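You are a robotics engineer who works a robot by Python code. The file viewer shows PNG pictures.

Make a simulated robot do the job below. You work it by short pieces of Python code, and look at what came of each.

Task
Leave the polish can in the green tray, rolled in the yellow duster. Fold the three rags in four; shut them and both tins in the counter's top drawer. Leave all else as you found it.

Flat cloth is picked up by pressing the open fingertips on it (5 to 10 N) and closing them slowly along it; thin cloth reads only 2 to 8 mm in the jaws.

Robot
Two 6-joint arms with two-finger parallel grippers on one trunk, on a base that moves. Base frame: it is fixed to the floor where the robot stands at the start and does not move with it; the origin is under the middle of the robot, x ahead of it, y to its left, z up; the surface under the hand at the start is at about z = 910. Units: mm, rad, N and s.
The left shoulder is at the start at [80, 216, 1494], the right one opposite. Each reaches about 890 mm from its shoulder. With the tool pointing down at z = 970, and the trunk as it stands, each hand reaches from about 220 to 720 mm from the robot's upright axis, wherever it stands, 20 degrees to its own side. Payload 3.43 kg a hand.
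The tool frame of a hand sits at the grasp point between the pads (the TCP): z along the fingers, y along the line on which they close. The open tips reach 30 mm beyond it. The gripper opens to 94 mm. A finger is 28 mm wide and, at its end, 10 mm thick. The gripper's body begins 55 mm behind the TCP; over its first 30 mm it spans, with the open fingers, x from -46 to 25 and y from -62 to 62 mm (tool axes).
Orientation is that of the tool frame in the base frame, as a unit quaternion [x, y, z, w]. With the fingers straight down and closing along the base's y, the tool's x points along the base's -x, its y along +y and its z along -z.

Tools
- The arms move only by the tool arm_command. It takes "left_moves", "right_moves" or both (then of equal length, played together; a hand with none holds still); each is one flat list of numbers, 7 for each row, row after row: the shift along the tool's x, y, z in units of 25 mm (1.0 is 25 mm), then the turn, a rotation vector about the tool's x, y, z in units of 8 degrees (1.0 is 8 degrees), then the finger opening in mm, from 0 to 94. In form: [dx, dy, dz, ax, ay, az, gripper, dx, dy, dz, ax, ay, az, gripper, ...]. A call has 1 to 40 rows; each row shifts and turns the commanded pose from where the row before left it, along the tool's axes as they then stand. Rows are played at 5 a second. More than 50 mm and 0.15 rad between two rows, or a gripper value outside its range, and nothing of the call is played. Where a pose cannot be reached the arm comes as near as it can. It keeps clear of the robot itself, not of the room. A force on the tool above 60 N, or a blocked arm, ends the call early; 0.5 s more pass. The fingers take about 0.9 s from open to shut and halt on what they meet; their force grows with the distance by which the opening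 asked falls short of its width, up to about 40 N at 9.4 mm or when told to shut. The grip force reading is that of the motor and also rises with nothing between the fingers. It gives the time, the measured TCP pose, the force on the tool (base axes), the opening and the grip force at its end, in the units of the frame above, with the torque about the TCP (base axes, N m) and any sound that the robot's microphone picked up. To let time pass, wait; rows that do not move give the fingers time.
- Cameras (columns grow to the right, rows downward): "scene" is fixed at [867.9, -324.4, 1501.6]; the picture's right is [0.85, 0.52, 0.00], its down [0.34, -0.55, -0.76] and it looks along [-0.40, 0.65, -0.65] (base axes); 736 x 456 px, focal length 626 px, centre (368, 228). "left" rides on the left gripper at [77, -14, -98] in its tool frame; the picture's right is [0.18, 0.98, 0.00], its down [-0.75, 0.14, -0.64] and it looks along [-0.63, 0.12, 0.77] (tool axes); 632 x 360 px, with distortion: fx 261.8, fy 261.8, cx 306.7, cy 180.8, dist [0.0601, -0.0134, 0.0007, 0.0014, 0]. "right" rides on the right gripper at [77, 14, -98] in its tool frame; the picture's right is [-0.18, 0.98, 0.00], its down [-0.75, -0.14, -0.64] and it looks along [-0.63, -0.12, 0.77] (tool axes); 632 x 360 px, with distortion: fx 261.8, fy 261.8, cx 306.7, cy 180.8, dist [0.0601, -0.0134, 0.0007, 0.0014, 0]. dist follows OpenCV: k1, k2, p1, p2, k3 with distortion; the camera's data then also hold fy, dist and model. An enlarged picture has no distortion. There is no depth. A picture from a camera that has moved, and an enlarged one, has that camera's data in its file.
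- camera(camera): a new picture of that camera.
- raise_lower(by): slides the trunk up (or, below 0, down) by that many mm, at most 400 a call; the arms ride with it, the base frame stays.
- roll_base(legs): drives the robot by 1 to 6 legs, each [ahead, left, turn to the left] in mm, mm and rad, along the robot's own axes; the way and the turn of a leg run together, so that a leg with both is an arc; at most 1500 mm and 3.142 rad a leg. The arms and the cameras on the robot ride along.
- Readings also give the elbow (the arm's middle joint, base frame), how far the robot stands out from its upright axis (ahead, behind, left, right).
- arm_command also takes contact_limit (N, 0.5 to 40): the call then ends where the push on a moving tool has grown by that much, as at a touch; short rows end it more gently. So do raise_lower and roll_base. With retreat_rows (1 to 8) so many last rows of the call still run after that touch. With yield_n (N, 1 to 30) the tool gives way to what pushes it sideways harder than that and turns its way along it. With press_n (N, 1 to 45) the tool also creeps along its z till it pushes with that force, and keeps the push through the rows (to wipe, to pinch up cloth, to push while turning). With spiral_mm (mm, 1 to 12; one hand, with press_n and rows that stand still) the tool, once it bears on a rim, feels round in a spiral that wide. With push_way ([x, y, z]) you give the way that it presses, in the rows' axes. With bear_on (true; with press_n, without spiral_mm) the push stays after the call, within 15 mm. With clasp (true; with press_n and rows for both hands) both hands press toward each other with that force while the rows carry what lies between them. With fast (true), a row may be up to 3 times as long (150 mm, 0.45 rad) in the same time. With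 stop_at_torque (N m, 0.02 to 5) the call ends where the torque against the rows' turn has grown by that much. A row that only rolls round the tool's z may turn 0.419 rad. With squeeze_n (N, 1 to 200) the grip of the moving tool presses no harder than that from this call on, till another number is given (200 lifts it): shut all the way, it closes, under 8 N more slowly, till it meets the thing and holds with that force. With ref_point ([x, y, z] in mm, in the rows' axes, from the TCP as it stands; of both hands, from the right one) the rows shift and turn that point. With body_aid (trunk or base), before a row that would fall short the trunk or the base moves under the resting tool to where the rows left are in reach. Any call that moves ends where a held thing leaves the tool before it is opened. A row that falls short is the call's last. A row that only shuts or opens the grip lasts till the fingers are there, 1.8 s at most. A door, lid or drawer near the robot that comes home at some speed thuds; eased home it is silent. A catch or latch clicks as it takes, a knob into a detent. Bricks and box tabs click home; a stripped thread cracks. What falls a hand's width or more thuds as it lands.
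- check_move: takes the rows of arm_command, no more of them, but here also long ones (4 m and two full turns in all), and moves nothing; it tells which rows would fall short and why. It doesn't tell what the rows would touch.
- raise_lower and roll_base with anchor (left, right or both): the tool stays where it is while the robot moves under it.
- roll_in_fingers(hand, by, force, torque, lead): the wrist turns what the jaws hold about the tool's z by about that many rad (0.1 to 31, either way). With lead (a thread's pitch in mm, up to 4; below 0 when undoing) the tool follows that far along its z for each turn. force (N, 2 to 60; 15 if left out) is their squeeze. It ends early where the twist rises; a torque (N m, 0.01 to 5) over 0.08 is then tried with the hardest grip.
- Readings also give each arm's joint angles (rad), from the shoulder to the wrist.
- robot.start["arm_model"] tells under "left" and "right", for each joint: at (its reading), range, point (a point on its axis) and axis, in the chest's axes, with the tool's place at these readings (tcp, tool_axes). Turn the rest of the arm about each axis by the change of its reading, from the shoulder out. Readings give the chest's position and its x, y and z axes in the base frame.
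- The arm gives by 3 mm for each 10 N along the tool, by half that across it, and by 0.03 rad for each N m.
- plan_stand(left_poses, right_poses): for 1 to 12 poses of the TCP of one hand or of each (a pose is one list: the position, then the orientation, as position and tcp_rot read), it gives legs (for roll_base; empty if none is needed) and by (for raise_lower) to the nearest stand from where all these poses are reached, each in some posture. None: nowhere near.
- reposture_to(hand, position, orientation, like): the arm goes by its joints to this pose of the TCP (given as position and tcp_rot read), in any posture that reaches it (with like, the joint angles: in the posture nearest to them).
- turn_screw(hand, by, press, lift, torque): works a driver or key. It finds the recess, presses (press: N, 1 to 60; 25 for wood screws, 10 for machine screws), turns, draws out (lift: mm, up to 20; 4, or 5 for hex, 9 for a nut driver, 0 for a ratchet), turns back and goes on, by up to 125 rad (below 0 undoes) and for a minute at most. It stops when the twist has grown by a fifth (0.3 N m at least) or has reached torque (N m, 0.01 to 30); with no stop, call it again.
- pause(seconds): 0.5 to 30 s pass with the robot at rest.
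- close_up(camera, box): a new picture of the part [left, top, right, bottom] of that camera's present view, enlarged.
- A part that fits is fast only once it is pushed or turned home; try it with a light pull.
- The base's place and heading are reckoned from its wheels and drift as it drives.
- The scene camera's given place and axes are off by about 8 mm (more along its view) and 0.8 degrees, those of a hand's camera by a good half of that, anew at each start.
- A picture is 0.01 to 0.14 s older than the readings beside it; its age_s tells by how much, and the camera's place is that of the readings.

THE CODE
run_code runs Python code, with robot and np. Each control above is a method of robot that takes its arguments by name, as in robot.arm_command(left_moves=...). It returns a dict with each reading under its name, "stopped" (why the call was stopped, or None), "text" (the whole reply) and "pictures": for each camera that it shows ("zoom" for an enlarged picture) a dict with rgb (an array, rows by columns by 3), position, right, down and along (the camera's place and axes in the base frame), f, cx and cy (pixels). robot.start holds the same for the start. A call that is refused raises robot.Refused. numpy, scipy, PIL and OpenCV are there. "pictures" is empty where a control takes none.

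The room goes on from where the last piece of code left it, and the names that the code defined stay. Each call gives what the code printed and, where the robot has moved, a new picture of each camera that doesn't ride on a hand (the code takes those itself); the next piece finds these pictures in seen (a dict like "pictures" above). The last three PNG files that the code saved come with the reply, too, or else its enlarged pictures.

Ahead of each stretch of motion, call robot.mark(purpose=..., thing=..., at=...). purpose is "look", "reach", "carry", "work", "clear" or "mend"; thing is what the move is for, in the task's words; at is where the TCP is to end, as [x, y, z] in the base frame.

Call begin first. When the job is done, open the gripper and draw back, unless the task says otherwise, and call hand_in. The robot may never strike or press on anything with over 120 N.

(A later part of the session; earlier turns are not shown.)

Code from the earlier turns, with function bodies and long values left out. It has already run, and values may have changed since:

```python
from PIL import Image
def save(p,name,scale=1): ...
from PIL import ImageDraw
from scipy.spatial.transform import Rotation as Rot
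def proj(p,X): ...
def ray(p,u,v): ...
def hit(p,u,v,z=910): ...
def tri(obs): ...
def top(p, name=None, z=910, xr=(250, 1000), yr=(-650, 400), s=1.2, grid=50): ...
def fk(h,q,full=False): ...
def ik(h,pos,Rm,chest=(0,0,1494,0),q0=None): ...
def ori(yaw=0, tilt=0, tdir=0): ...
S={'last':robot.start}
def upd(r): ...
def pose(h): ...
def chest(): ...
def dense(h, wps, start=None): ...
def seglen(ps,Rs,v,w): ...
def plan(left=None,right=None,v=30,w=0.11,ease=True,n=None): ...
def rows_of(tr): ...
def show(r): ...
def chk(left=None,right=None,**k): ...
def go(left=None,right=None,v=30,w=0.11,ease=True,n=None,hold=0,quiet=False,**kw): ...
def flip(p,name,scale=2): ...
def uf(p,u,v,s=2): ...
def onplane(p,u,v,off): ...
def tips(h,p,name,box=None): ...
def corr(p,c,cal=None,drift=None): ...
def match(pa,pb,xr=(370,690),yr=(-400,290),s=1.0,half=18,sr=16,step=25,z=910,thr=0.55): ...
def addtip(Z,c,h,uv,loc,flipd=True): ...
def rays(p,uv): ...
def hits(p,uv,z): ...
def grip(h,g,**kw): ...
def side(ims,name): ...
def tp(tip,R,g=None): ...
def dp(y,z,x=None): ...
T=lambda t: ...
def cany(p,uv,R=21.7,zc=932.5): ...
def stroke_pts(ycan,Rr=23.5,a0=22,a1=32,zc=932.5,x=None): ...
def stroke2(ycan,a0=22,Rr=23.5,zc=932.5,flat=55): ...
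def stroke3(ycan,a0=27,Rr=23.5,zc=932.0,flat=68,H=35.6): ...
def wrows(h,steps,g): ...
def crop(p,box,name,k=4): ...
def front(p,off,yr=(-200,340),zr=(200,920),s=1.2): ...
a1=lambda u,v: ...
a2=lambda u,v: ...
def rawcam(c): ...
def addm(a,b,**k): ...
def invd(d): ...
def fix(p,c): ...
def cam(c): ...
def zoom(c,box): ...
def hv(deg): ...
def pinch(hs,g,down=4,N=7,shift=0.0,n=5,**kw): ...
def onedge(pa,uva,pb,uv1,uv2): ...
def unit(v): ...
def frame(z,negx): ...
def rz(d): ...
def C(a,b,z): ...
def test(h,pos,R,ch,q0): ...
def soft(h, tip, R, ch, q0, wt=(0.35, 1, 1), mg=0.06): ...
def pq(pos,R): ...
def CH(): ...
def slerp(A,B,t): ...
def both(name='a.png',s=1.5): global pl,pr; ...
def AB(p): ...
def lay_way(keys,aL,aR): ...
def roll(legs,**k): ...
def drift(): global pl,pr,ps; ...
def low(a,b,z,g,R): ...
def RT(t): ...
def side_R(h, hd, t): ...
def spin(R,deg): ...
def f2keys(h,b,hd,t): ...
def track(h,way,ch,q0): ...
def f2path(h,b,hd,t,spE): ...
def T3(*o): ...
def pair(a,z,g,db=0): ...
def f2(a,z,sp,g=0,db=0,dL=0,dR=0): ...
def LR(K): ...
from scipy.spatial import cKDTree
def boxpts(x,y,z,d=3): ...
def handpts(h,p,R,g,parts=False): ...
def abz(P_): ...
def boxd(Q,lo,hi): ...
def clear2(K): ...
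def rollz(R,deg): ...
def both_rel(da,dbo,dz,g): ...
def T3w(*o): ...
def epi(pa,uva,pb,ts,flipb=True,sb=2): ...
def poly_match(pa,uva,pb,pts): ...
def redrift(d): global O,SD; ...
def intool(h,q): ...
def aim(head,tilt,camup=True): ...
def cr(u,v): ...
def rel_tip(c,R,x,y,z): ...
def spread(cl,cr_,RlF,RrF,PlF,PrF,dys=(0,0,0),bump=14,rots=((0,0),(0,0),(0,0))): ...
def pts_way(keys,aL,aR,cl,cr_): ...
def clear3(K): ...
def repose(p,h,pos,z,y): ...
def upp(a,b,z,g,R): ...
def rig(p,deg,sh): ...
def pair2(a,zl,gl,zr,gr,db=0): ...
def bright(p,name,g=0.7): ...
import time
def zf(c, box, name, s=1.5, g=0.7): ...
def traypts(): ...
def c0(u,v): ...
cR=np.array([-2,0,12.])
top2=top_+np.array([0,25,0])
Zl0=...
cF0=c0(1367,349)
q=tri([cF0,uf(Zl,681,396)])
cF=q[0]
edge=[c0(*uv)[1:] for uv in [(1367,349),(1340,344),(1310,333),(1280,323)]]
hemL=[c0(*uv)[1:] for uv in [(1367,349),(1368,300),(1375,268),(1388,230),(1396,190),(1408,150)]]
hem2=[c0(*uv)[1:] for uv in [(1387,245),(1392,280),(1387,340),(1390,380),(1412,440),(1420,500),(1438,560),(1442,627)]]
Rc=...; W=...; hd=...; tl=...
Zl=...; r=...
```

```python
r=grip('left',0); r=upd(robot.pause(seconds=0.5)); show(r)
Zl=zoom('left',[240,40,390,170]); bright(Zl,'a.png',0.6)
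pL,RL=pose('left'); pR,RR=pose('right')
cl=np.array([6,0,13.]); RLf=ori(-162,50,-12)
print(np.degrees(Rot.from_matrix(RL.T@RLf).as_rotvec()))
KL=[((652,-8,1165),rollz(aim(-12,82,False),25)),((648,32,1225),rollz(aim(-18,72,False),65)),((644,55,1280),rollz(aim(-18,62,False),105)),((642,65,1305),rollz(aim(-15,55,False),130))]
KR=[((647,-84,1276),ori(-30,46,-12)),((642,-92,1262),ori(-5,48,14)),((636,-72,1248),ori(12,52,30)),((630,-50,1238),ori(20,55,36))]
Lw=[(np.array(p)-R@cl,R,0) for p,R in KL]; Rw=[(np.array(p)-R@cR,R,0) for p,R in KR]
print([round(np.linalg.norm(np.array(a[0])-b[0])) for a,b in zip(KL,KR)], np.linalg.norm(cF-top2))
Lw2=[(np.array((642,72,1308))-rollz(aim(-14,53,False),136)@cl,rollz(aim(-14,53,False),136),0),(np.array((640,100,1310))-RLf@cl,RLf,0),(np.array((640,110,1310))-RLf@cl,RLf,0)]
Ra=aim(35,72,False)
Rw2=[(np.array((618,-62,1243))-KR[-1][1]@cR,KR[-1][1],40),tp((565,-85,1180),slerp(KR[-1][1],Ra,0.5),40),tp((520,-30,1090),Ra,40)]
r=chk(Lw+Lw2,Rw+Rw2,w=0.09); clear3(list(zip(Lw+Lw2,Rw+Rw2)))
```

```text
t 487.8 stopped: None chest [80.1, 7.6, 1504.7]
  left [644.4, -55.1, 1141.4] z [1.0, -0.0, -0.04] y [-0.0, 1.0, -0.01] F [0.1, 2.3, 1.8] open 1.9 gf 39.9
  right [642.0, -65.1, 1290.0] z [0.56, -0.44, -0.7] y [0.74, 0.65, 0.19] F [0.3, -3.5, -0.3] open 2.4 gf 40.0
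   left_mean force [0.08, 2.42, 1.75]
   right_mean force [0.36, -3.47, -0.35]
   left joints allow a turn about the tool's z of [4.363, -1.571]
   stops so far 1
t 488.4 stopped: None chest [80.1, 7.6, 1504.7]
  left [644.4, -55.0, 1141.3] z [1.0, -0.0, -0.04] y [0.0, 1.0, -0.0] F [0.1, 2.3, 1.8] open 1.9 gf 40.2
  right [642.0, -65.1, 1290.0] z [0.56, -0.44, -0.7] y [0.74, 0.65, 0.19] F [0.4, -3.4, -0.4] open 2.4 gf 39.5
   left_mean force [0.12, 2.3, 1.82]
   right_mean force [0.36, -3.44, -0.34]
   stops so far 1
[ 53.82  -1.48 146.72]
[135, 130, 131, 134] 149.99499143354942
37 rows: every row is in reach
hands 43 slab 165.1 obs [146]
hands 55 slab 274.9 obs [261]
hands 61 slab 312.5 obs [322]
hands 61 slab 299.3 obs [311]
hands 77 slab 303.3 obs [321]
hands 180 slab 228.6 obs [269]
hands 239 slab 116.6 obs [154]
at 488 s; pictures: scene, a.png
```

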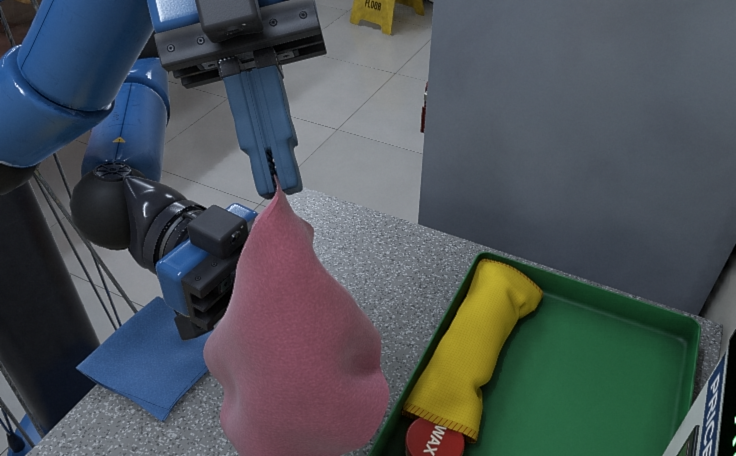

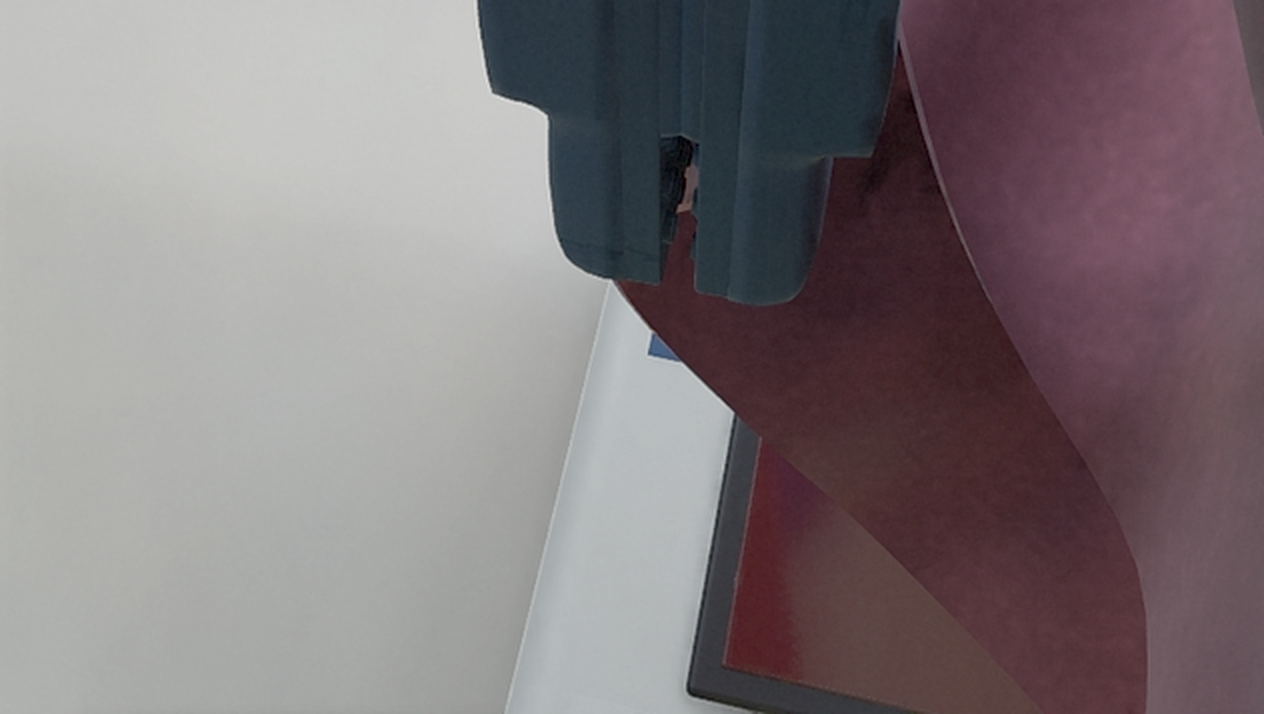

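```python
robot.mark(purpose='carry',thing='pink rag',at=[float(x) for x in Lw2[-1][0]])
r=go(Lw,Rw,v=22,w=0.1)
if not r['stopped'] and r['left_opening']>1:
    pR,RR=pose('right')
    r=go(right=[(pR-3*RR[:,2],RR,36)],n=3,ease=False,quiet=True)
    r=chk(Lw2,Rw2,v=22,w=0.1)
    r=go(Lw2,Rw2,v=22,w=0.1)
    both()
```

```text
left miss [-0.7 -0.6  0.3] ang 0.3
right miss [-0.1 -0.5 -0.1] ang 0.2
t 493.9 stopped: None chest [79.9, 7.4, 1504.7]
  left [627.7, 63.3, 1309.6] z [0.79, -0.21, -0.57] y [0.25, -0.74, 0.63] F [0.8, -0.8, -1.2] open 1.7 gf 39.5
  right [620.7, -56.5, 1243.2] z [0.66, 0.48, -0.57] y [-0.44, 0.87, 0.23] F [1.8, -2.0, -0.4] open 2.4 gf 40.1
   left joints allow a turn about the tool's z of [0.698, -5.236]
   right joints allow a turn about the tool's z of [2.967, -2.967]
   stops so far 1
13 rows: every row is in reach
left miss [-0.3 -0.1 -0.4] ang 0.4
right miss [-0.4  0.5  0.4] ang 0.4
t 498.1 stopped: None chest [80.0, 7.7, 1504.7]
  left [626.1, 109.7, 1314.0] z [0.75, -0.16, -0.65] y [0.14, -0.91, 0.38] F [1.6, -0.9, 1.8] open 1.7 gf 39.9
  right [496.2, -45.9, 1099.7] z [0.78, 0.55, -0.31] y [-0.57, 0.82, 0.01] F [3.6, -3.8, -0.7] open 40.5 gf 0.0
   left joints allow a turn about the tool's z of [0.349, -5.585]
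   right joints allow a turn about the tool's z of [3.665, -2.269]
   stops so far 1
at 498 s; pictures: scene, a.png
```

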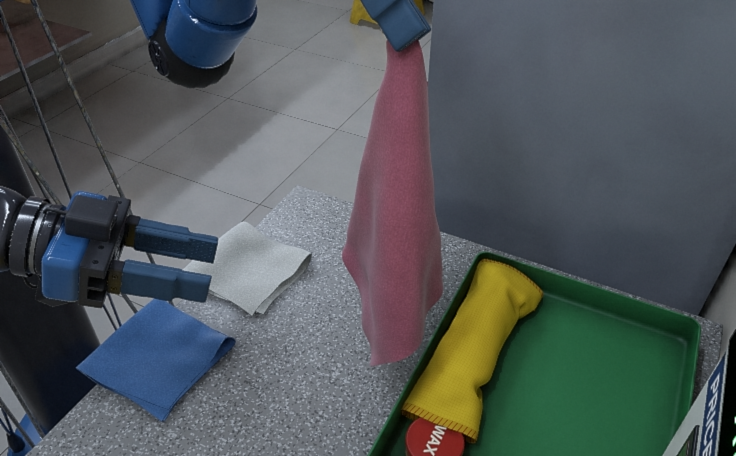

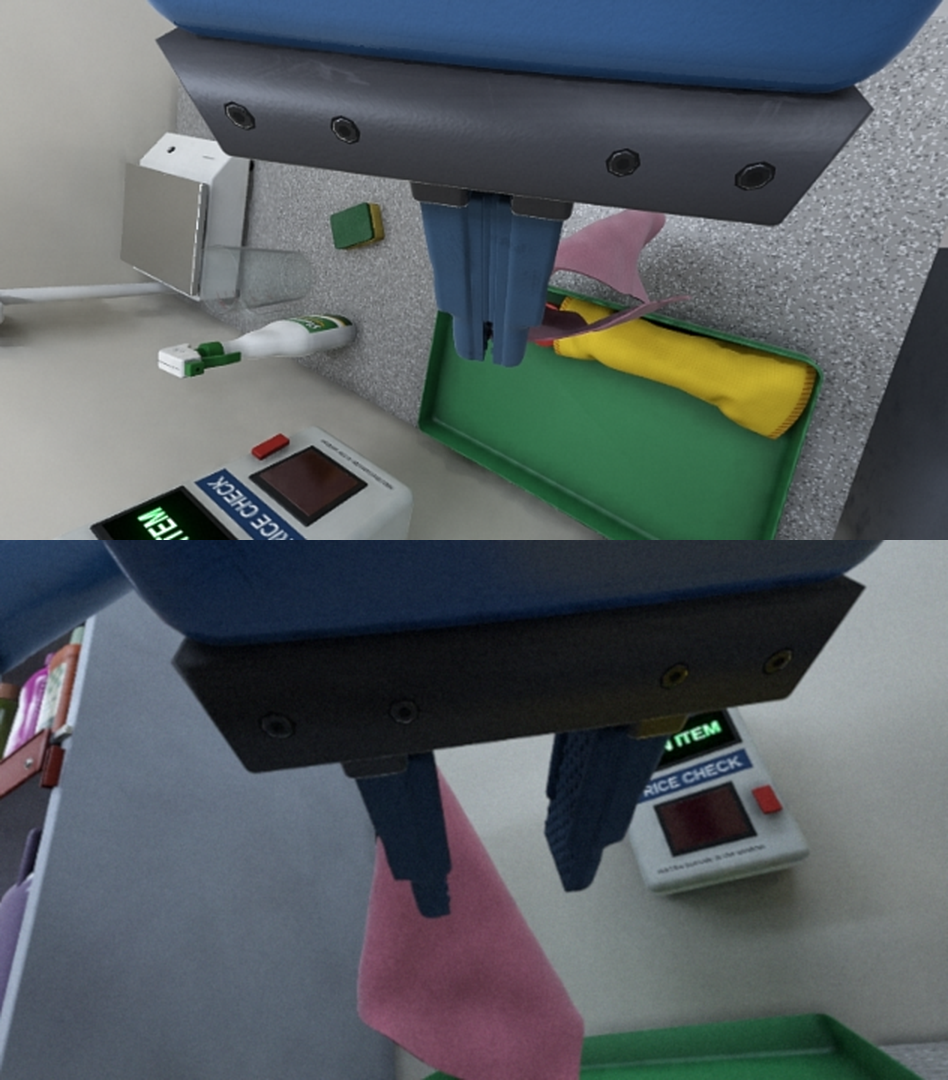

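```python
r=upd(robot.pause(seconds=8))
Zr0=zoom('right',[230,0,420,220]); bright(Zr0,'a.png',0.6)
Zl=zoom('left',[170,110,330,240]); bright(Zl,'b.png',0.7)
Zs=zoom('scene',[300,180,480,380]); save(Zs,'c.png',1.5)
```

```text
at 510 s; pictures: scene, a.png, b.png, c.png
```

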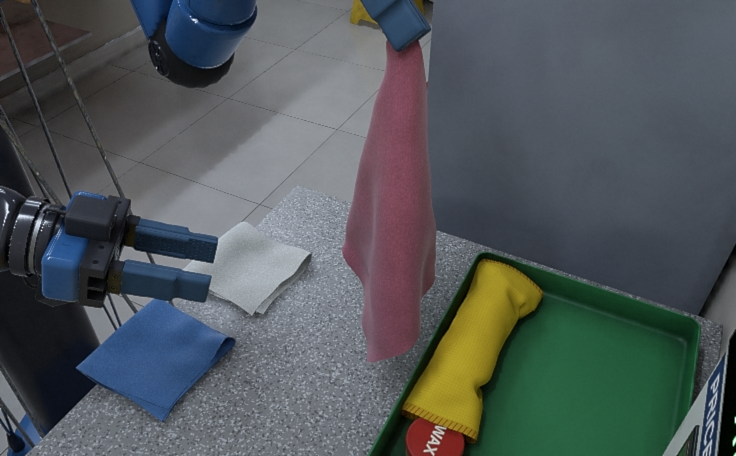

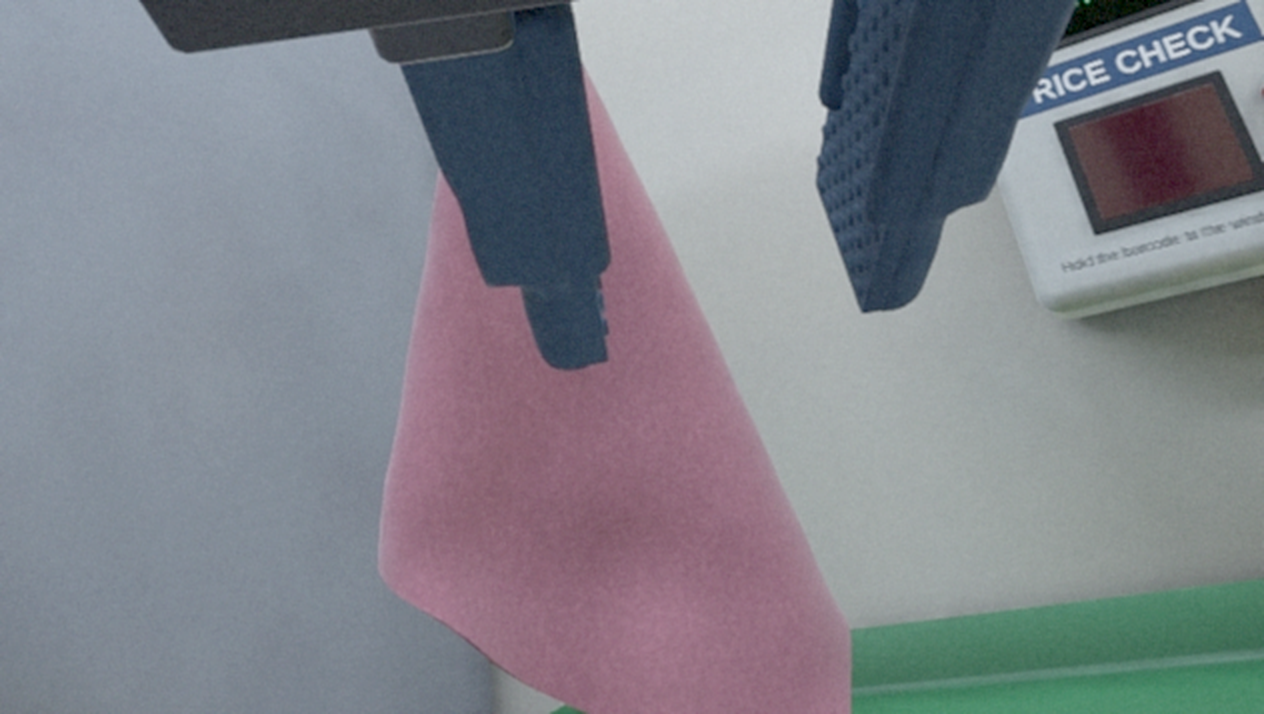

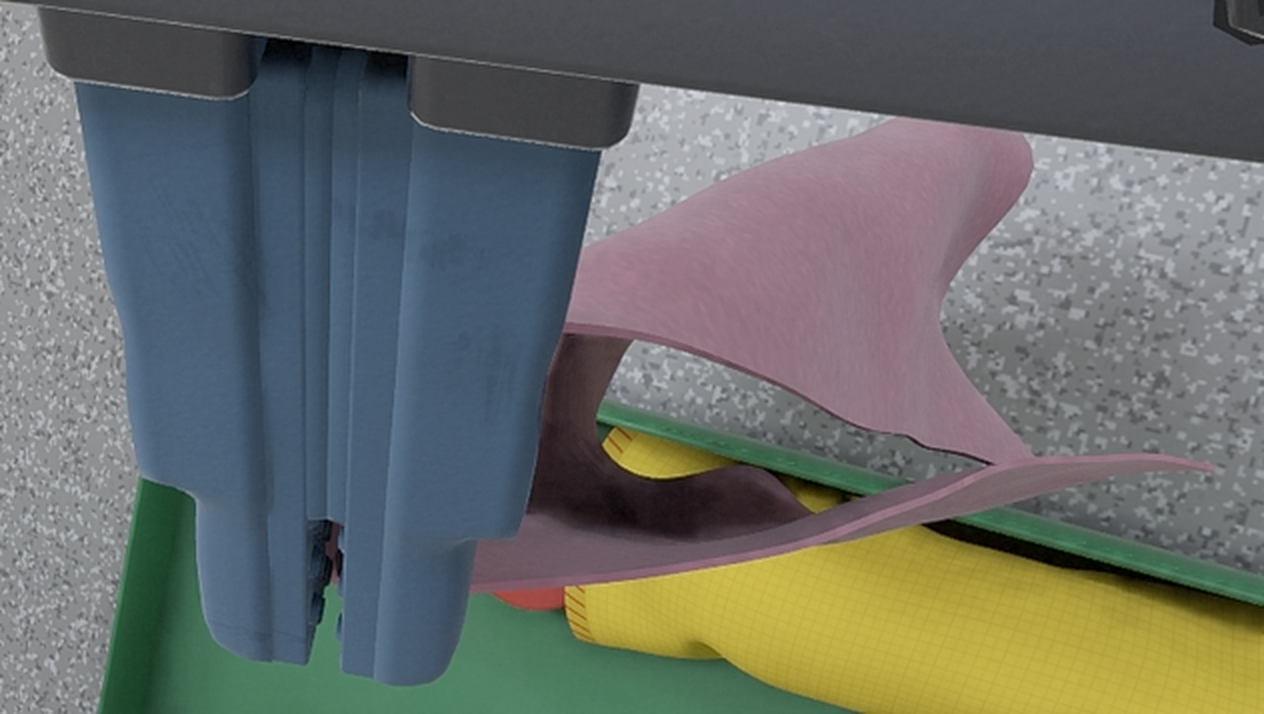

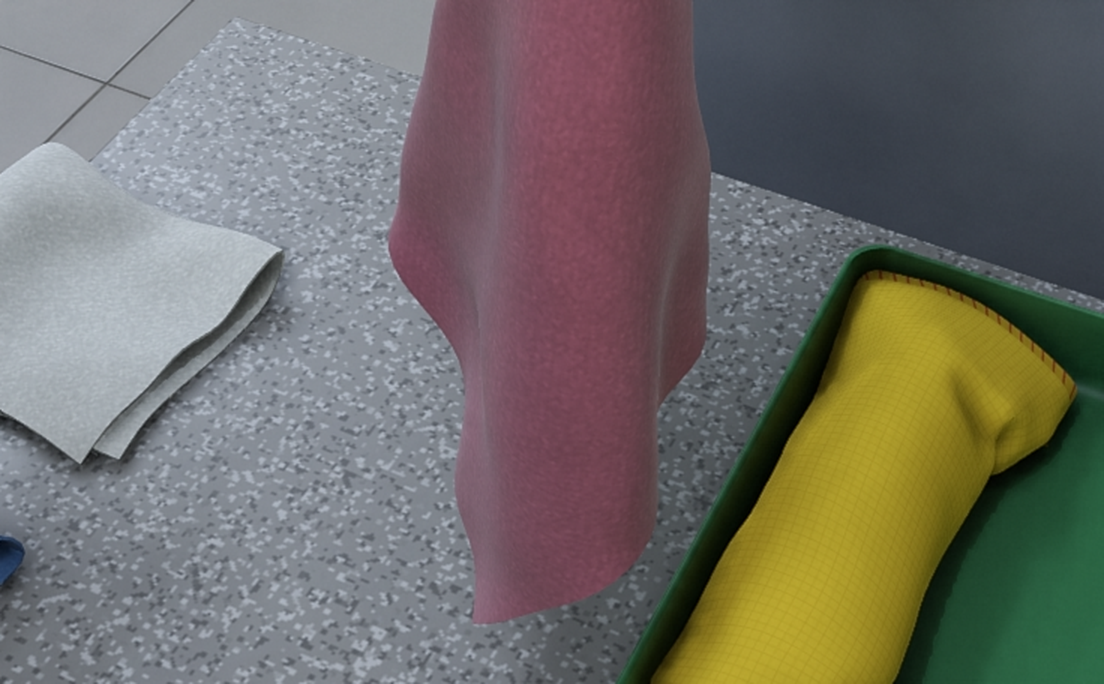

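```python
pL,RL=pose('left'); top_=pL+RL@cl; print('clamp',top_)
def atlen(p,u,v,L,c):
    d=ray(p,u,v); o=np.array(p['position']); b=d@(o-c); t=-b+np.sqrt(max(0,b*b-((o-c)@(o-c)-L*L))); return o+d*t
for nm,uv,Ls in (('BL',(1215,467),(225,235)),('BLe',(1040,460),(235,250)),('F?',(1020,470),(220,232)),('B3',(900,437),(170,190)),('B2',(750,372),(100,130)),('Fe1',(975,390),(232,238)),('Fe2',(940,310),(235,243)),('bulge',(1030,150),(245,255))):
    print(nm,[atlen(*uf(Zl,*uv),L,top_).round().tolist() for L in Ls])
print('bulge',T3w(uf(Zr0,380,565),(Zs,390/1.5,245/1.5)))
print('bottom',atlen(Zs,476/1.5,623/1.5,325,top_).round())
```

```text
clamp [ 639.7   109.81 1309.64]
BL [[632.0, 186.0, 1098.0], [633.0, 187.0, 1088.0]]
BLe [[644.0, 157.0, 1080.0], [646.0, 157.0, 1064.0]]
F? [[645.0, 155.0, 1094.0], [647.0, 155.0, 1082.0]]
B3 [[640.0, 136.0, 1142.0], [643.0, 134.0, 1121.0]]
B2 [[629.0, 120.0, 1211.0], [633.0, 114.0, 1180.0]]
Fe1 [[634.0, 141.0, 1080.0], [634.0, 140.0, 1074.0]]
Fe2 [[620.0, 128.0, 1076.0], [620.0, 127.0, 1068.0]]
bulge [[581.0, 134.0, 1073.0], [580.0, 133.0, 1063.0]]
bulge ([568.5, 108.6, 1043.9], [10.7, 10.7])
bottom [660.  16. 999.]
at 510 s; pictures: none, as the robot has not moved
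```

```python
from scipy.optimize import minimize
import scipy.sparse as sps
class Cloth:
    def __init__(s,n=15,L=240.,lb=25.):
        s.n=n; h=L/(n-1); s.h=h; s.lb=lb
        I,J=np.meshgrid(range(n),range(n),indexing='ij'); s.U=np.stack([I.ravel()*h,J.ravel()*h],-1); idx=lambda i,j:i*n+j
        T=[]
        for i in range(n-1):
            for j in range(n-1):
                a,b,c,d=idx(i,j),idx(i+1,j),idx(i+1,j+1),idx(i,j+1)
                T+=[(a,b,c),(a,c,d)] if (i+j)%2==0 else [(a,b,d),(b,c,d)]
        s.T=np.array(T); E={}
        for t in T:
            for k in range(3): E.setdefault(tuple(sorted((t[k],t[(k+1)%3]))),[]).append(t[(k+2)%3])
        s.E=np.array(list(E)); s.l0=np.linalg.norm(s.U[s.E[:,0]]-s.U[s.E[:,1]],axis=1)
        s.k=np.where(s.l0>h*1.1,0.12,1.0)*6000
        s.m=np.zeros(n*n); np.add.at(s.m,s.T.ravel(),h*h/6)
        N=n*n; s.D=sps.csr_matrix((np.r_[np.ones(len(s.E)),-np.ones(len(s.E))],(np.r_[range(len(s.E)),range(len(s.E))],np.r_[s.E[:,0],s.E[:,1]])),shape=(len(s.E),N))
        rows=[];cols=[];vals=[];r=0
        for i in range(n):
            for j in range(n):
                if 0<i<n-1: rows+=[r]*3;cols+=[idx(i-1,j),idx(i,j),idx(i+1,j)];vals+=[1,-2,1];r+=1
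                if 0<j<n-1: rows+=[r]*3;cols+=[idx(i,j-1),idx(i,j),idx(i,j+1)];vals+=[1,-2,1];r+=1
                if i<n-1 and j<n-1: rows+=[r]*4;cols+=[idx(i,j),idx(i+1,j),idx(i,j+1),idx(i+1,j+1)];vals+=list(np.sqrt(2)*np.array([1,-1,-1,1]));r+=1
        B=sps.csr_matrix((vals,(rows,cols)),shape=(r,N)); s.Q=(B.T@B*lb**3/h**2).tocsr()
        s.fix=np.array([0,1,n,n+1]); s.free=np.setdiff1d(range(N),s.fix)
        A=(s.Q+s.D.T@sps.diags(s.k*0.15)@s.D).toarray()[np.ix_(s.free,s.free)]; w,V=np.linalg.eigh(A); s.Pm=V/np.sqrt(w)
        s.far=np.linalg.norm(s.U[:,None]-s.U[None],axis=2)>3*h
    def flat(s,c,R): return c+s.U[:,:1]*R[:,2]-s.U[:,1:]*R[:,0]   # i along edge A (tool z), j along hem B (tool -x)
    def solve(s,X,c,R,it=600):
        X=X.copy(); X[s.fix]=s.flat(c,R)[s.fix]; X0=X[s.free].copy()
        def f(y):
            X[s.free]=X0+s.Pm@y.reshape(-1,3); d=s.D@X; l=np.linalg.norm(d,axis=1); e=l-s.l0; QX=s.Q@(X-c)
            G=s.D.T@(d*(s.k*e/l)[:,None])+QX; G[:,2]+=s.m; En=0.5*(s.k*e*e).sum()+0.5*((X-c)*QX).sum()+s.m@(X[:,2]-c[2])
            pr_=cKDTree(X).query_pairs(12,output_type='ndarray')
            if len(pr_):
                pr_=pr_[s.far[pr_[:,0],pr_[:,1]]]; dd=X[pr_[:,0]]-X[pr_[:,1]]; ll=np.linalg.norm(dd,axis=1); En+=100*((12-ll)**2).sum(); g=dd*(-200*(12-ll)/ll)[:,None]; np.add.at(G,pr_[:,0],g); np.add.at(G,pr_[:,1],-g)
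            return En,(s.Pm.T@G[s.free]).ravel()
        o=minimize(f,np.zeros(X0.size),jac=True,method='L-BFGS-B',options=dict(maxiter=it,maxcor=20,ftol=1e-12)); X[s.free]=X0+s.Pm@o.x.reshape(-1,3); return X
    def info(s,X):
        n=s.n; F=X[n-1]; BL=X[n*(n-1)]; hF=X[n-1+2*n]-F; hB=X[n*(n-1)+2]-BL
        return 'F %s hd %.0f | BL %s hd %.0f | bottom %s'%(F.round(),np.degrees(np.arctan2(hF[1],hF[0])),BL.round(),np.degrees(np.arctan2(hB[1],hB[0])),X[-1].round())
    def draw(s,X,c,size=300):
        n=s.n; I=Image.new('RGB',(size,size),'white'); D=ImageDraw.Draw(I); w=lambda P:[(size/2-(p[1]-c[1])*1.2,size/2-(p[0]-c[0])*1.2) for p in P]
        G=X.reshape(n,n,3); D.line(w(G[0]),fill='red',width=1); D.line(w(G[:,0]),fill='blue',width=1); D.line(w(G[:,-1]),fill='orange',width=3); D.line(w(G[-1]),fill='green',width=3); return I
t0=time.time(); ims=[]; SIM={}
for lb in (22,28,34,42):
    M=Cloth(lb=lb); X=M.flat(top_,RL); X=M.solve(X,top_,RL,2500); SIM[lb]=(M,X); print(lb,M.info(X),time.time()-t0); ims.append(M.draw(X,top_))
side(ims,'a.png')
```

```text
22 F [ 620.  195. 1089.] hd -117 | BL [ 632.  197. 1089.] hd -45 | bottom [647.  66. 934.] 0.1056222915649414
28 F [ 572.  191. 1095.] hd -91 | BL [ 678.  208. 1096.] hd -70 | bottom [647.  70. 933.] 0.1642601490020752
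34 F [ 523.  165. 1106.] hd -61 | BL [ 734.  199. 1106.] hd -101 | bottom [645.  80. 933.] 0.21885967254638672
42 F [ 488.  107. 1117.] hd -15 | BL [ 785.  154. 1117.] hd -147 | bottom [642.  97. 934.] 0.26262855529785156
at 510 s; pictures: a.png
```

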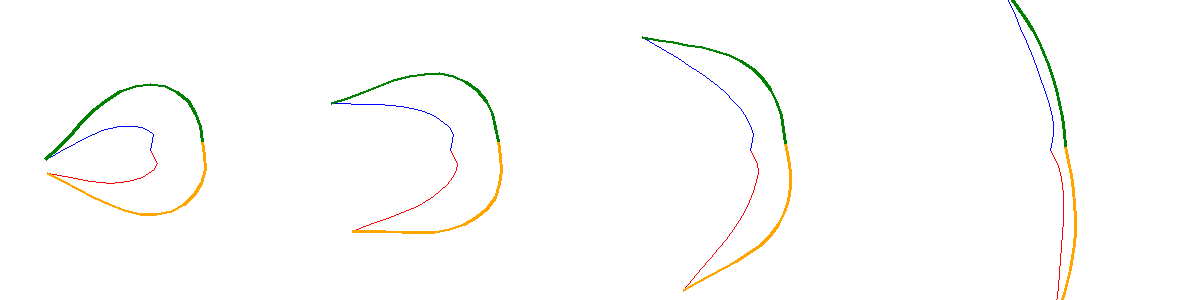

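```python
def mk(lb,ks=12):
    M=Cloth(lb=lb); M.k*=ks
    A=(M.Q+M.D.T@sps.diags(M.k*0.05)@M.D).toarray()[np.ix_(M.free,M.free)]; w,V=np.linalg.eigh(A); M.Pm=V/np.sqrt(w); return M
ims=[]
for lb in (17,20,23,26):
    M=mk(lb); X=M.solve(SIM[22][1],top_,RL,6000); SIM[lb+0.0001]=(M,X); print(lb,M.info(X)); ims.append(M.draw(X,top_))
side(ims,'a.png')
def run(M,X,Rs,steps=8):
    R0_=RL
    for R1 in Rs:
        for t in np.linspace(0,1,steps+1)[1:]: X=M.solve(X,top_,slerp(R0_,R1,t),2500)
        R0_=R1
    return X
M,X0=SIM[20.0001]; ims=[]
cands={'tilt80':[aim(5,80,True)],'tilt80+30':[rollz(aim(5,80,True),30)],'tilt60+30':[rollz(aim(5,60,True),30)],'tilt60+55':[rollz(aim(5,60,True),55)],'t45 0':[aim(5,45,True)]}
for k,Rs in cands.items():
    X=run(M,X0,Rs); print(k,Rs[0][:,1].round(2),M.info(X)); ims.append(M.draw(X,top_))
side(ims,'b.png')
```

```text
17 F [ 617.  197. 1099.] hd -110 | BL [ 621.  187. 1097.] hd -34 | bottom [650.  57. 970.]
20 F [ 619.  195. 1099.] hd -120 | BL [ 631.  196. 1099.] hd -40 | bottom [650.  53. 971.]
23 F [ 595.  198. 1102.] hd -105 | BL [ 653.  207. 1103.] hd -55 | bottom [650.  51. 971.]
26 F [ 571.  195. 1106.] hd -92 | BL [ 677.  213. 1107.] hd -68 | bottom [650.  52. 971.]
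tilt80 [ 0.09 -1.    0.  ] F [ 604.  169. 1081.] hd -79 | BL [ 588.  146. 1113.] hd 18 | bottom [720.  94. 980.]
tilt80+30 [-0.01 -0.87 -0.49] F [ 578.  206. 1100.] hd -8 | BL [ 694.  175. 1108.] hd -73 | bottom [639.  59. 978.]
tilt60+30 [-0.17 -0.88 -0.43] F [ 626.  226. 1105.] hd -115 | BL [ 664.  199. 1106.] hd -50 | bottom [650.  65. 973.]
tilt60+55 [-0.36 -0.61 -0.71] F [ 675.  220. 1111.] hd -151 | BL [ 719.  194. 1111.] hd -91 | bottom [622.  80. 976.]
t45 0 [ 0.09 -1.    0.  ] F [ 619.  202. 1101.] hd -125 | BL [ 644.  204. 1101.] hd -45 | bottom [644.  62. 969.]
at 510 s; pictures: a.png, b.png
```

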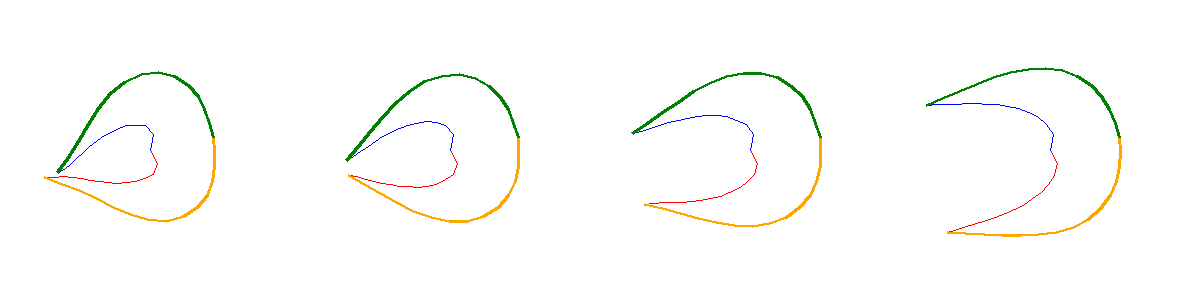

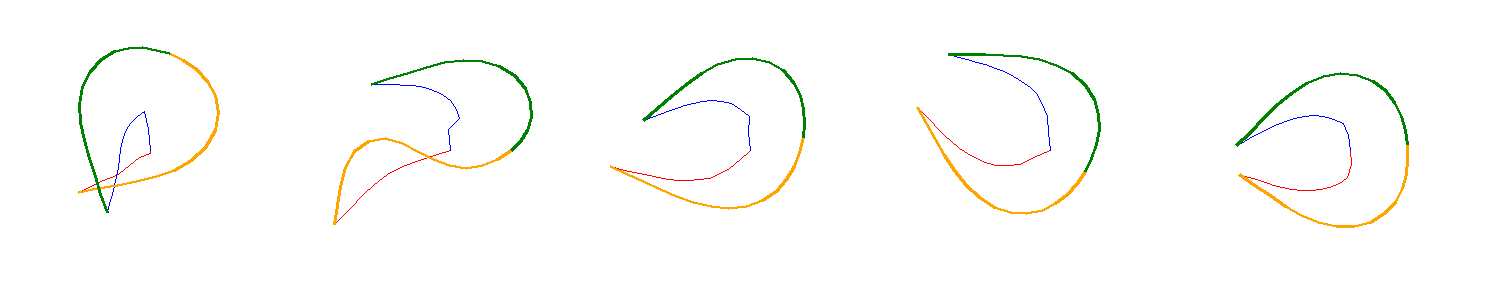

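```python
def roty(R,d): return R@Rot.from_euler('y',d,degrees=True).as_matrix()
def run(M,X,Rs,ph,steps=8,R0_=None):
    R0_=RL if R0_ is None else R0_
    for R1 in Rs:
        for t in np.linspace(0,1,steps+1)[1:]: X=M.solve(X,top_,roty(slerp(R0_,R1,t),-ph),1500)
        R0_=R1
    return X
ims=[]; ST={}
for lb in (18,21):
    for ph in (5,12):
        M=mk(lb); X=M.solve(SIM[20.0001][1],top_,roty(RL,-ph),6000); ST[lb,ph]=(M,X); print(lb,ph,M.info(X)); ims.append(M.draw(X,top_))
side(ims,'a.png')
cands={'t90':[aim(5,90,True)],'t90+30':[rollz(aim(5,90,True),30)],'t100':[aim(5,100,True)],'t100+30':[rollz(aim(5,100,True),30)],'y-90':[ori(-90,45,0)],'y-50':[ori(-90,45,0),ori(-50,45,0)]}
rows=[]
for key in ((18,12),(21,5)):
    M,X0=ST[key]; ims=[]
    for k,Rs in cands.items():
        X=run(M,X0,Rs,key[1],6); print(key,k,M.info(X)); ims.append(M.draw(X,top_,250))
    side(ims,'b.png'); rows.append(Image.open('b.png').copy())
I=Image.new('RGB',(rows[0].width,250*len(rows)))
for i,x in enumerate(rows): I.paste(x,(0,250*i))
I.save('b.png')
```

```text
18 5 F [ 633.  199. 1102.] hd -124 | BL [ 636.  190. 1095.] hd -44 | bottom [634.  54. 971.]
18 12 F [ 656.  194. 1105.] hd -139 | BL [ 654.  189. 1091.] hd -62 | bottom [611.  56. 972.]
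21 5 F [ 629.  197. 1102.] hd -130 | BL [ 654.  201. 1098.] hd -59 | bottom [633.  51. 971.]
21 12 F [ 654.  190. 1104.] hd -150 | BL [ 671.  194. 1094.] hd -75 | bottom [611.  53. 972.]
(18, 12) t90 F [ 601.  173. 1083.] hd -76 | BL [ 590.  127. 1109.] hd 31 | bottom [717.  95. 979.]
(18, 12) t90+30 F [ 574.  164. 1089.] hd 28 | BL [ 682.  175. 1105.] hd -67 | bottom [638.  68. 977.]
(18, 12) t100 F [ 607.  150. 1078.] hd -70 | BL [ 588.  106. 1115.] hd 51 | bottom [722. 117. 983.]
(18, 12) t100+30 F [ 595.  189. 1091.] hd 7 | BL [ 689.  170. 1108.] hd -76 | bottom [629.  67. 981.]
(18, 12) y-90 F [ 629.  180. 1111.] hd -130 | BL [ 609.  147. 1089.] hd -13 | bottom [652.  40. 984.]
(18, 12) y-50 F [ 616.  176. 1116.] hd -111 | BL [ 607.  113. 1096.] hd 32 | bottom [681.  53. 992.]
(21, 5) t90 F [ 608.  163. 1080.] hd -78 | BL [ 587.  134. 1115.] hd 30 | bottom [725. 100. 982.]
(21, 5) t90+30 F [ 604.  235. 1108.] hd -50 | BL [ 695.  180. 1112.] hd -71 | bottom [643.  54. 981.]
(21, 5) t100 F [ 635.   48. 1081.] hd 39 | BL [ 678.   44. 1116.] hd 156 | bottom [629. 174. 985.]
(21, 5) t100+30 F [ 621.  233. 1106.] hd -36 | BL [ 720.  155. 1114.] hd -96 | bottom [623.  65. 983.]
(21, 5) y-90 F [ 612.  181. 1112.] hd -110 | BL [ 608.  157. 1090.] hd -17 | bottom [660.  37. 983.]
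(21, 5) y-50 F [ 608.  180. 1119.] hd -101 | BL [ 608.  158. 1100.] hd -12 | bottom [677.  44. 991.]
at 510 s; pictures: a.png, b.png
```

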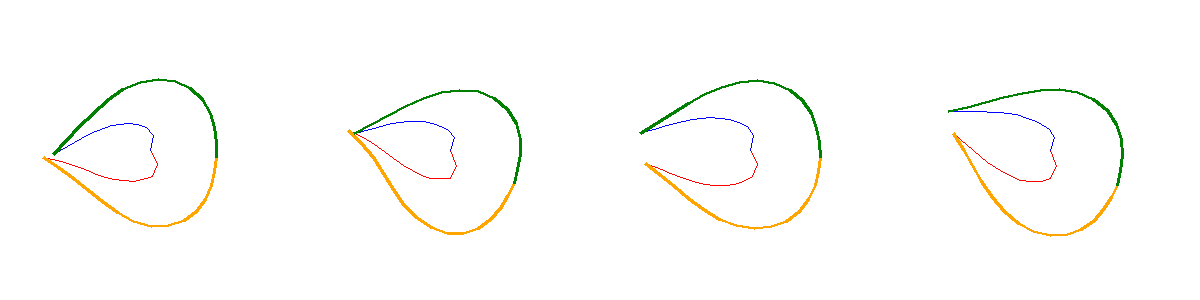

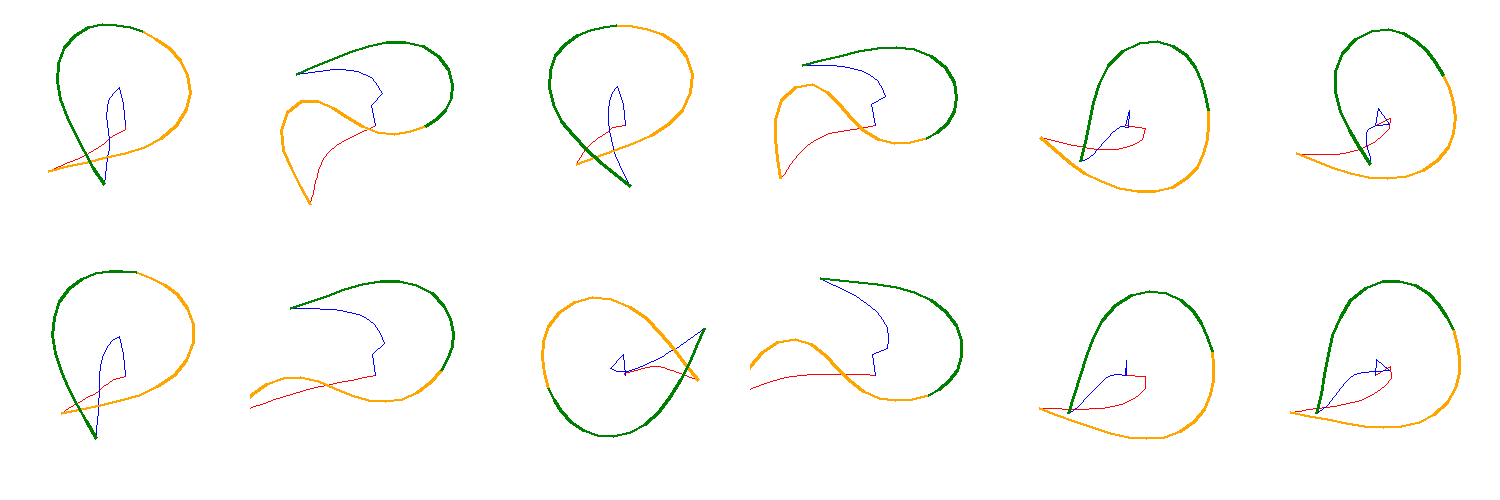

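```python
Rs=[rollz(aim(12,72,True),8),rollz(aim(25,88,True),35)]
ims=[]
for key in ST:
    M,X0=ST[key]; X=run(M,X0,Rs,key[1],6); print(key,M.info(X)); ims.append(M.draw(X,top_,250))
side(ims,'b.png')
Lw=[(np.array((655,95,1312))-Rs[0]@cl,Rs[0],0),(np.array((670,85,1315))-Rs[1]@cl,Rs[1],0)]
r=chk(Lw,w=0.08); pR,RR=pose('right'); clear3([(w,(pR,RR,40)) for w in Lw])
```

```text
(18, 5) F [ 567.  153. 1090.] hd 40 | BL [ 679.  183. 1106.] hd -66 | bottom [640.  75. 979.]
(18, 12) F [ 561.  130. 1089.] hd 57 | BL [ 672.  186. 1104.] hd -59 | bottom [646.  79. 977.]
(21, 5) F [ 549.  188. 1104.] hd 11 | BL [ 696.  188. 1110.] hd -71 | bottom [646.  68. 979.]
(21, 12) F [ 536.  159. 1102.] hd 31 | BL [ 688.  193. 1108.] hd -65 | bottom [651.  73. 977.]
18 rows: every row is in reach
hands 183 slab 116.9 obs [154]
hands 112 slab 116.9 obs [154]
at 510 s; pictures: scene, b.png
```

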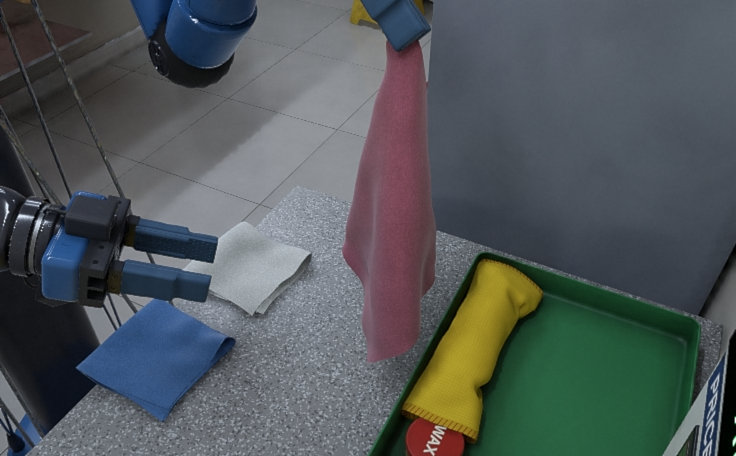

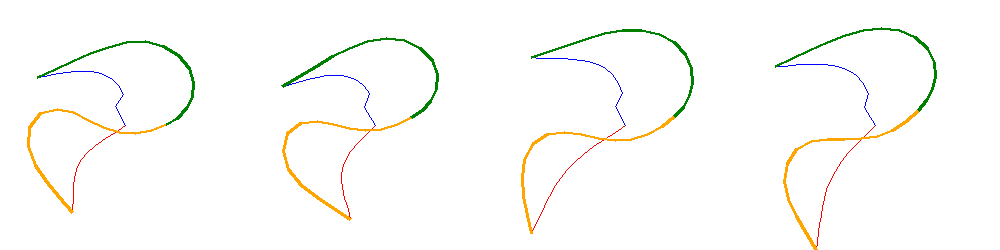

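```python
Lw=[(np.array((658,95,1313))-Rs[0]@cl,Rs[0],0),(np.array((678,85,1318))-Rs[1]@cl,Rs[1],0)]
r=chk(Lw,w=0.08)
if 'every row' in r['text']:
    robot.mark(purpose='carry',thing='pink rag, turned to the other hand',at=[float(x) for x in Lw[-1][0]])
    r=go(Lw,w=0.08)
    r=upd(robot.pause(seconds=7))
    Zr0=zoom('right',[230,0,420,220]); bright(Zr0,'a.png',0.6)
    Zs=zoom('scene',[280,150,520,400]); save(Zs,'c.png',1.5)
```

```text
18 rows: every row is in reach
left miss [ 0.5 -0.8  0.2] ang 0.2
t 513.7 stopped: None chest [80.1, 7.5, 1504.7]
  left [665.1, 81.8, 1313.7] z [0.91, 0.42, -0.03] y [0.33, -0.75, -0.57] F [-0.1, 2.5, 1.7] open 1.7 gf 40.0
  right [496.4, -46.1, 1099.9] z [0.78, 0.55, -0.31] y [-0.57, 0.82, 0.01] F [3.7, -3.8, -0.7] open 40.5 gf 0.0
   left joints allow a turn about the tool's z of [0.0, -5.76]
   stops so far 1
at 521 s; pictures: scene, a.png, c.png
```

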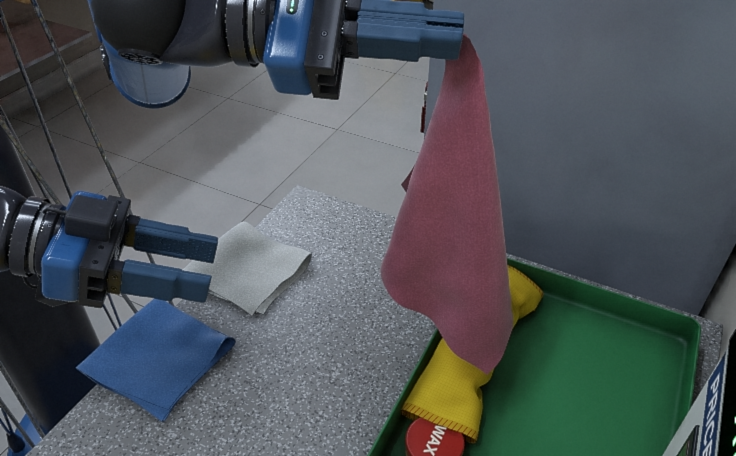

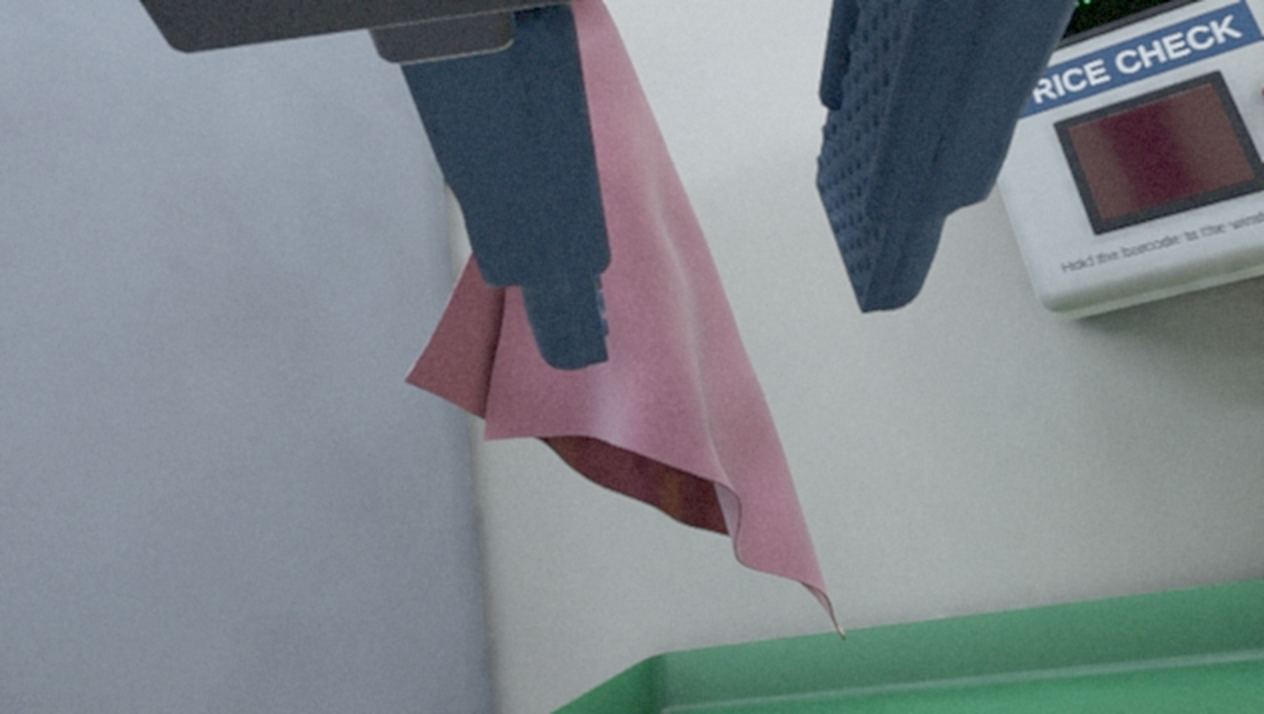

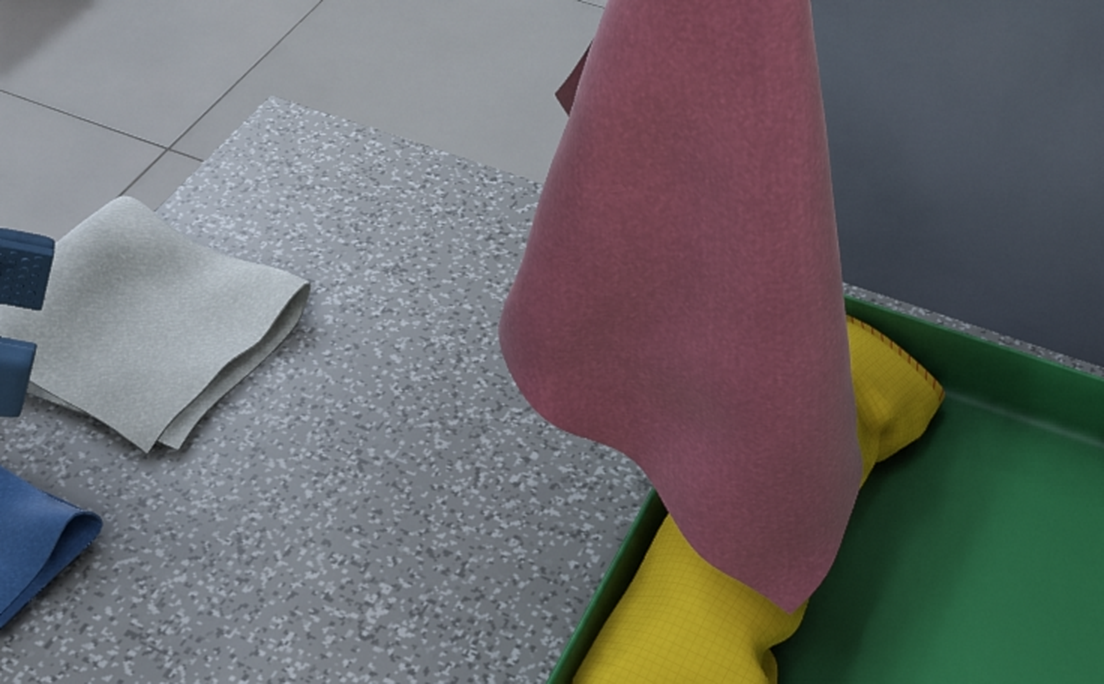

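```python
pL,RL=pose('left'); top_=pL+RL@cl; print('clamp',top_)
q=tri([uf(Zr0,405,380),(Zs,555/1.5,95/1.5)]); print('BL',q,np.linalg.norm(q[0]-top_))
print('bottom',T3w(uf(Zr0,843,638),(Zs,792/1.5,613/1.5)))
sil=[(u/1.5,v/1.5) for u,v in [(520,265),(500,320),(503,360),(520,395),(550,422),(600,440),(635,462),(665,505),(700,555),(750,588),(792,613)]]
for uv in [(520,437),(560,435),(600,438),(650,456),(700,476),(738,497),(738,540),(750,568),(805,583)]: print(uv,poly_match(Zr0,uf(Zr0,*uv)[1:],Zs,sil))
for nm,uv in (('F',(485,440)),('e1',(540,436)),('e2',(600,438)),('e3',(660,460))):
    d=ray(*uf(Zr0,*uv)); o=Zr0['position']; print(nm)
    for t in range(260,381,20):
        q=o+d*t; print('  ',q.round(),'len %.0f'%np.linalg.norm(q-top_),(proj(Zs,q)[0]*1.5).round())
pl=cam('left'); flip(pl,'a.png')
```

```text
clamp [ 678.18   84.41 1318.09]
BL (array([ 614.56,  156.95, 1109.13]), [0.4632077701443787, 0.46320777014428705]) 230.1628105184347
bottom ([763.9, 77.4, 982.3], [0.0, 0.0])
(520, 437) []
(560, 435) []
(600, 438) [[635.9, 89.4, 1074.5]]
(650, 456) [[640.5, 73.7, 1065.5]]
(700, 476) [[652.1, 63.2, 1056.3]]
(738, 497) [[669.5, 60.3, 1047.0], [670.2, 60.7, 1047.0]]
(738, 540) [[687.0, 73.7, 1032.2]]
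(750, 568) [[698.9, 77.8, 1021.2]]
(805, 583) [[722.1, 68.4, 1010.5]]
F
   [ 574.   81. 1077.] len 262 [359. 233.]
   [ 588.   95. 1079.] len 256 [411. 223.]
   [ 602.  109. 1080.] len 251 [462. 213.]
   [ 617.  123. 1081.] len 247 [514. 203.]
   [ 631.  137. 1083.] len 246 [565. 193.]
   [ 645.  150. 1084.] len 245 [615. 183.]
   [ 660.  164. 1085.] len 247 [665. 173.]
e1
   [ 584.   70. 1076.] len 261 [365. 263.]
   [ 599.   83. 1077.] len 254 [418. 254.]
   [ 614.   96. 1078.] len 249 [471. 246.]
   [ 629.  109. 1079.] len 245 [524. 238.]
   [ 644.  122. 1081.] len 243 [577. 230.]
   [ 659.  135. 1082.] len 242 [629. 222.]
   [ 675.  148. 1083.] len 244 [681. 214.]
e2
   [ 594.   58. 1072.] len 261 [369. 300.]
   [ 610.   70. 1073.] len 255 [424. 295.]
   [ 626.   82. 1074.] len 250 [479. 289.]
   [ 642.   94. 1075.] len 246 [533. 284.]
   [ 658.  106. 1076.] len 244 [587. 278.]
   [ 674.  118. 1077.] len 244 [641. 273.]
   [ 690.  130. 1078.] len 245 [695. 267.]
e3
   [ 603.   45. 1063.] len 269 [372. 348.]
   [ 620.   56. 1063.] len 263 [428. 346.]
   [ 637.   67. 1064.] len 258 [483. 344.]
   [ 653.   79. 1064.] len 256 [538. 342.]
   [ 670.   90. 1064.] len 254 [593. 340.]
   [ 687.  101. 1064.] len 254 [648. 338.]
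   [ 703.  112. 1065.] len 256 [703. 336.]
at 521 s; pictures: a.png
```

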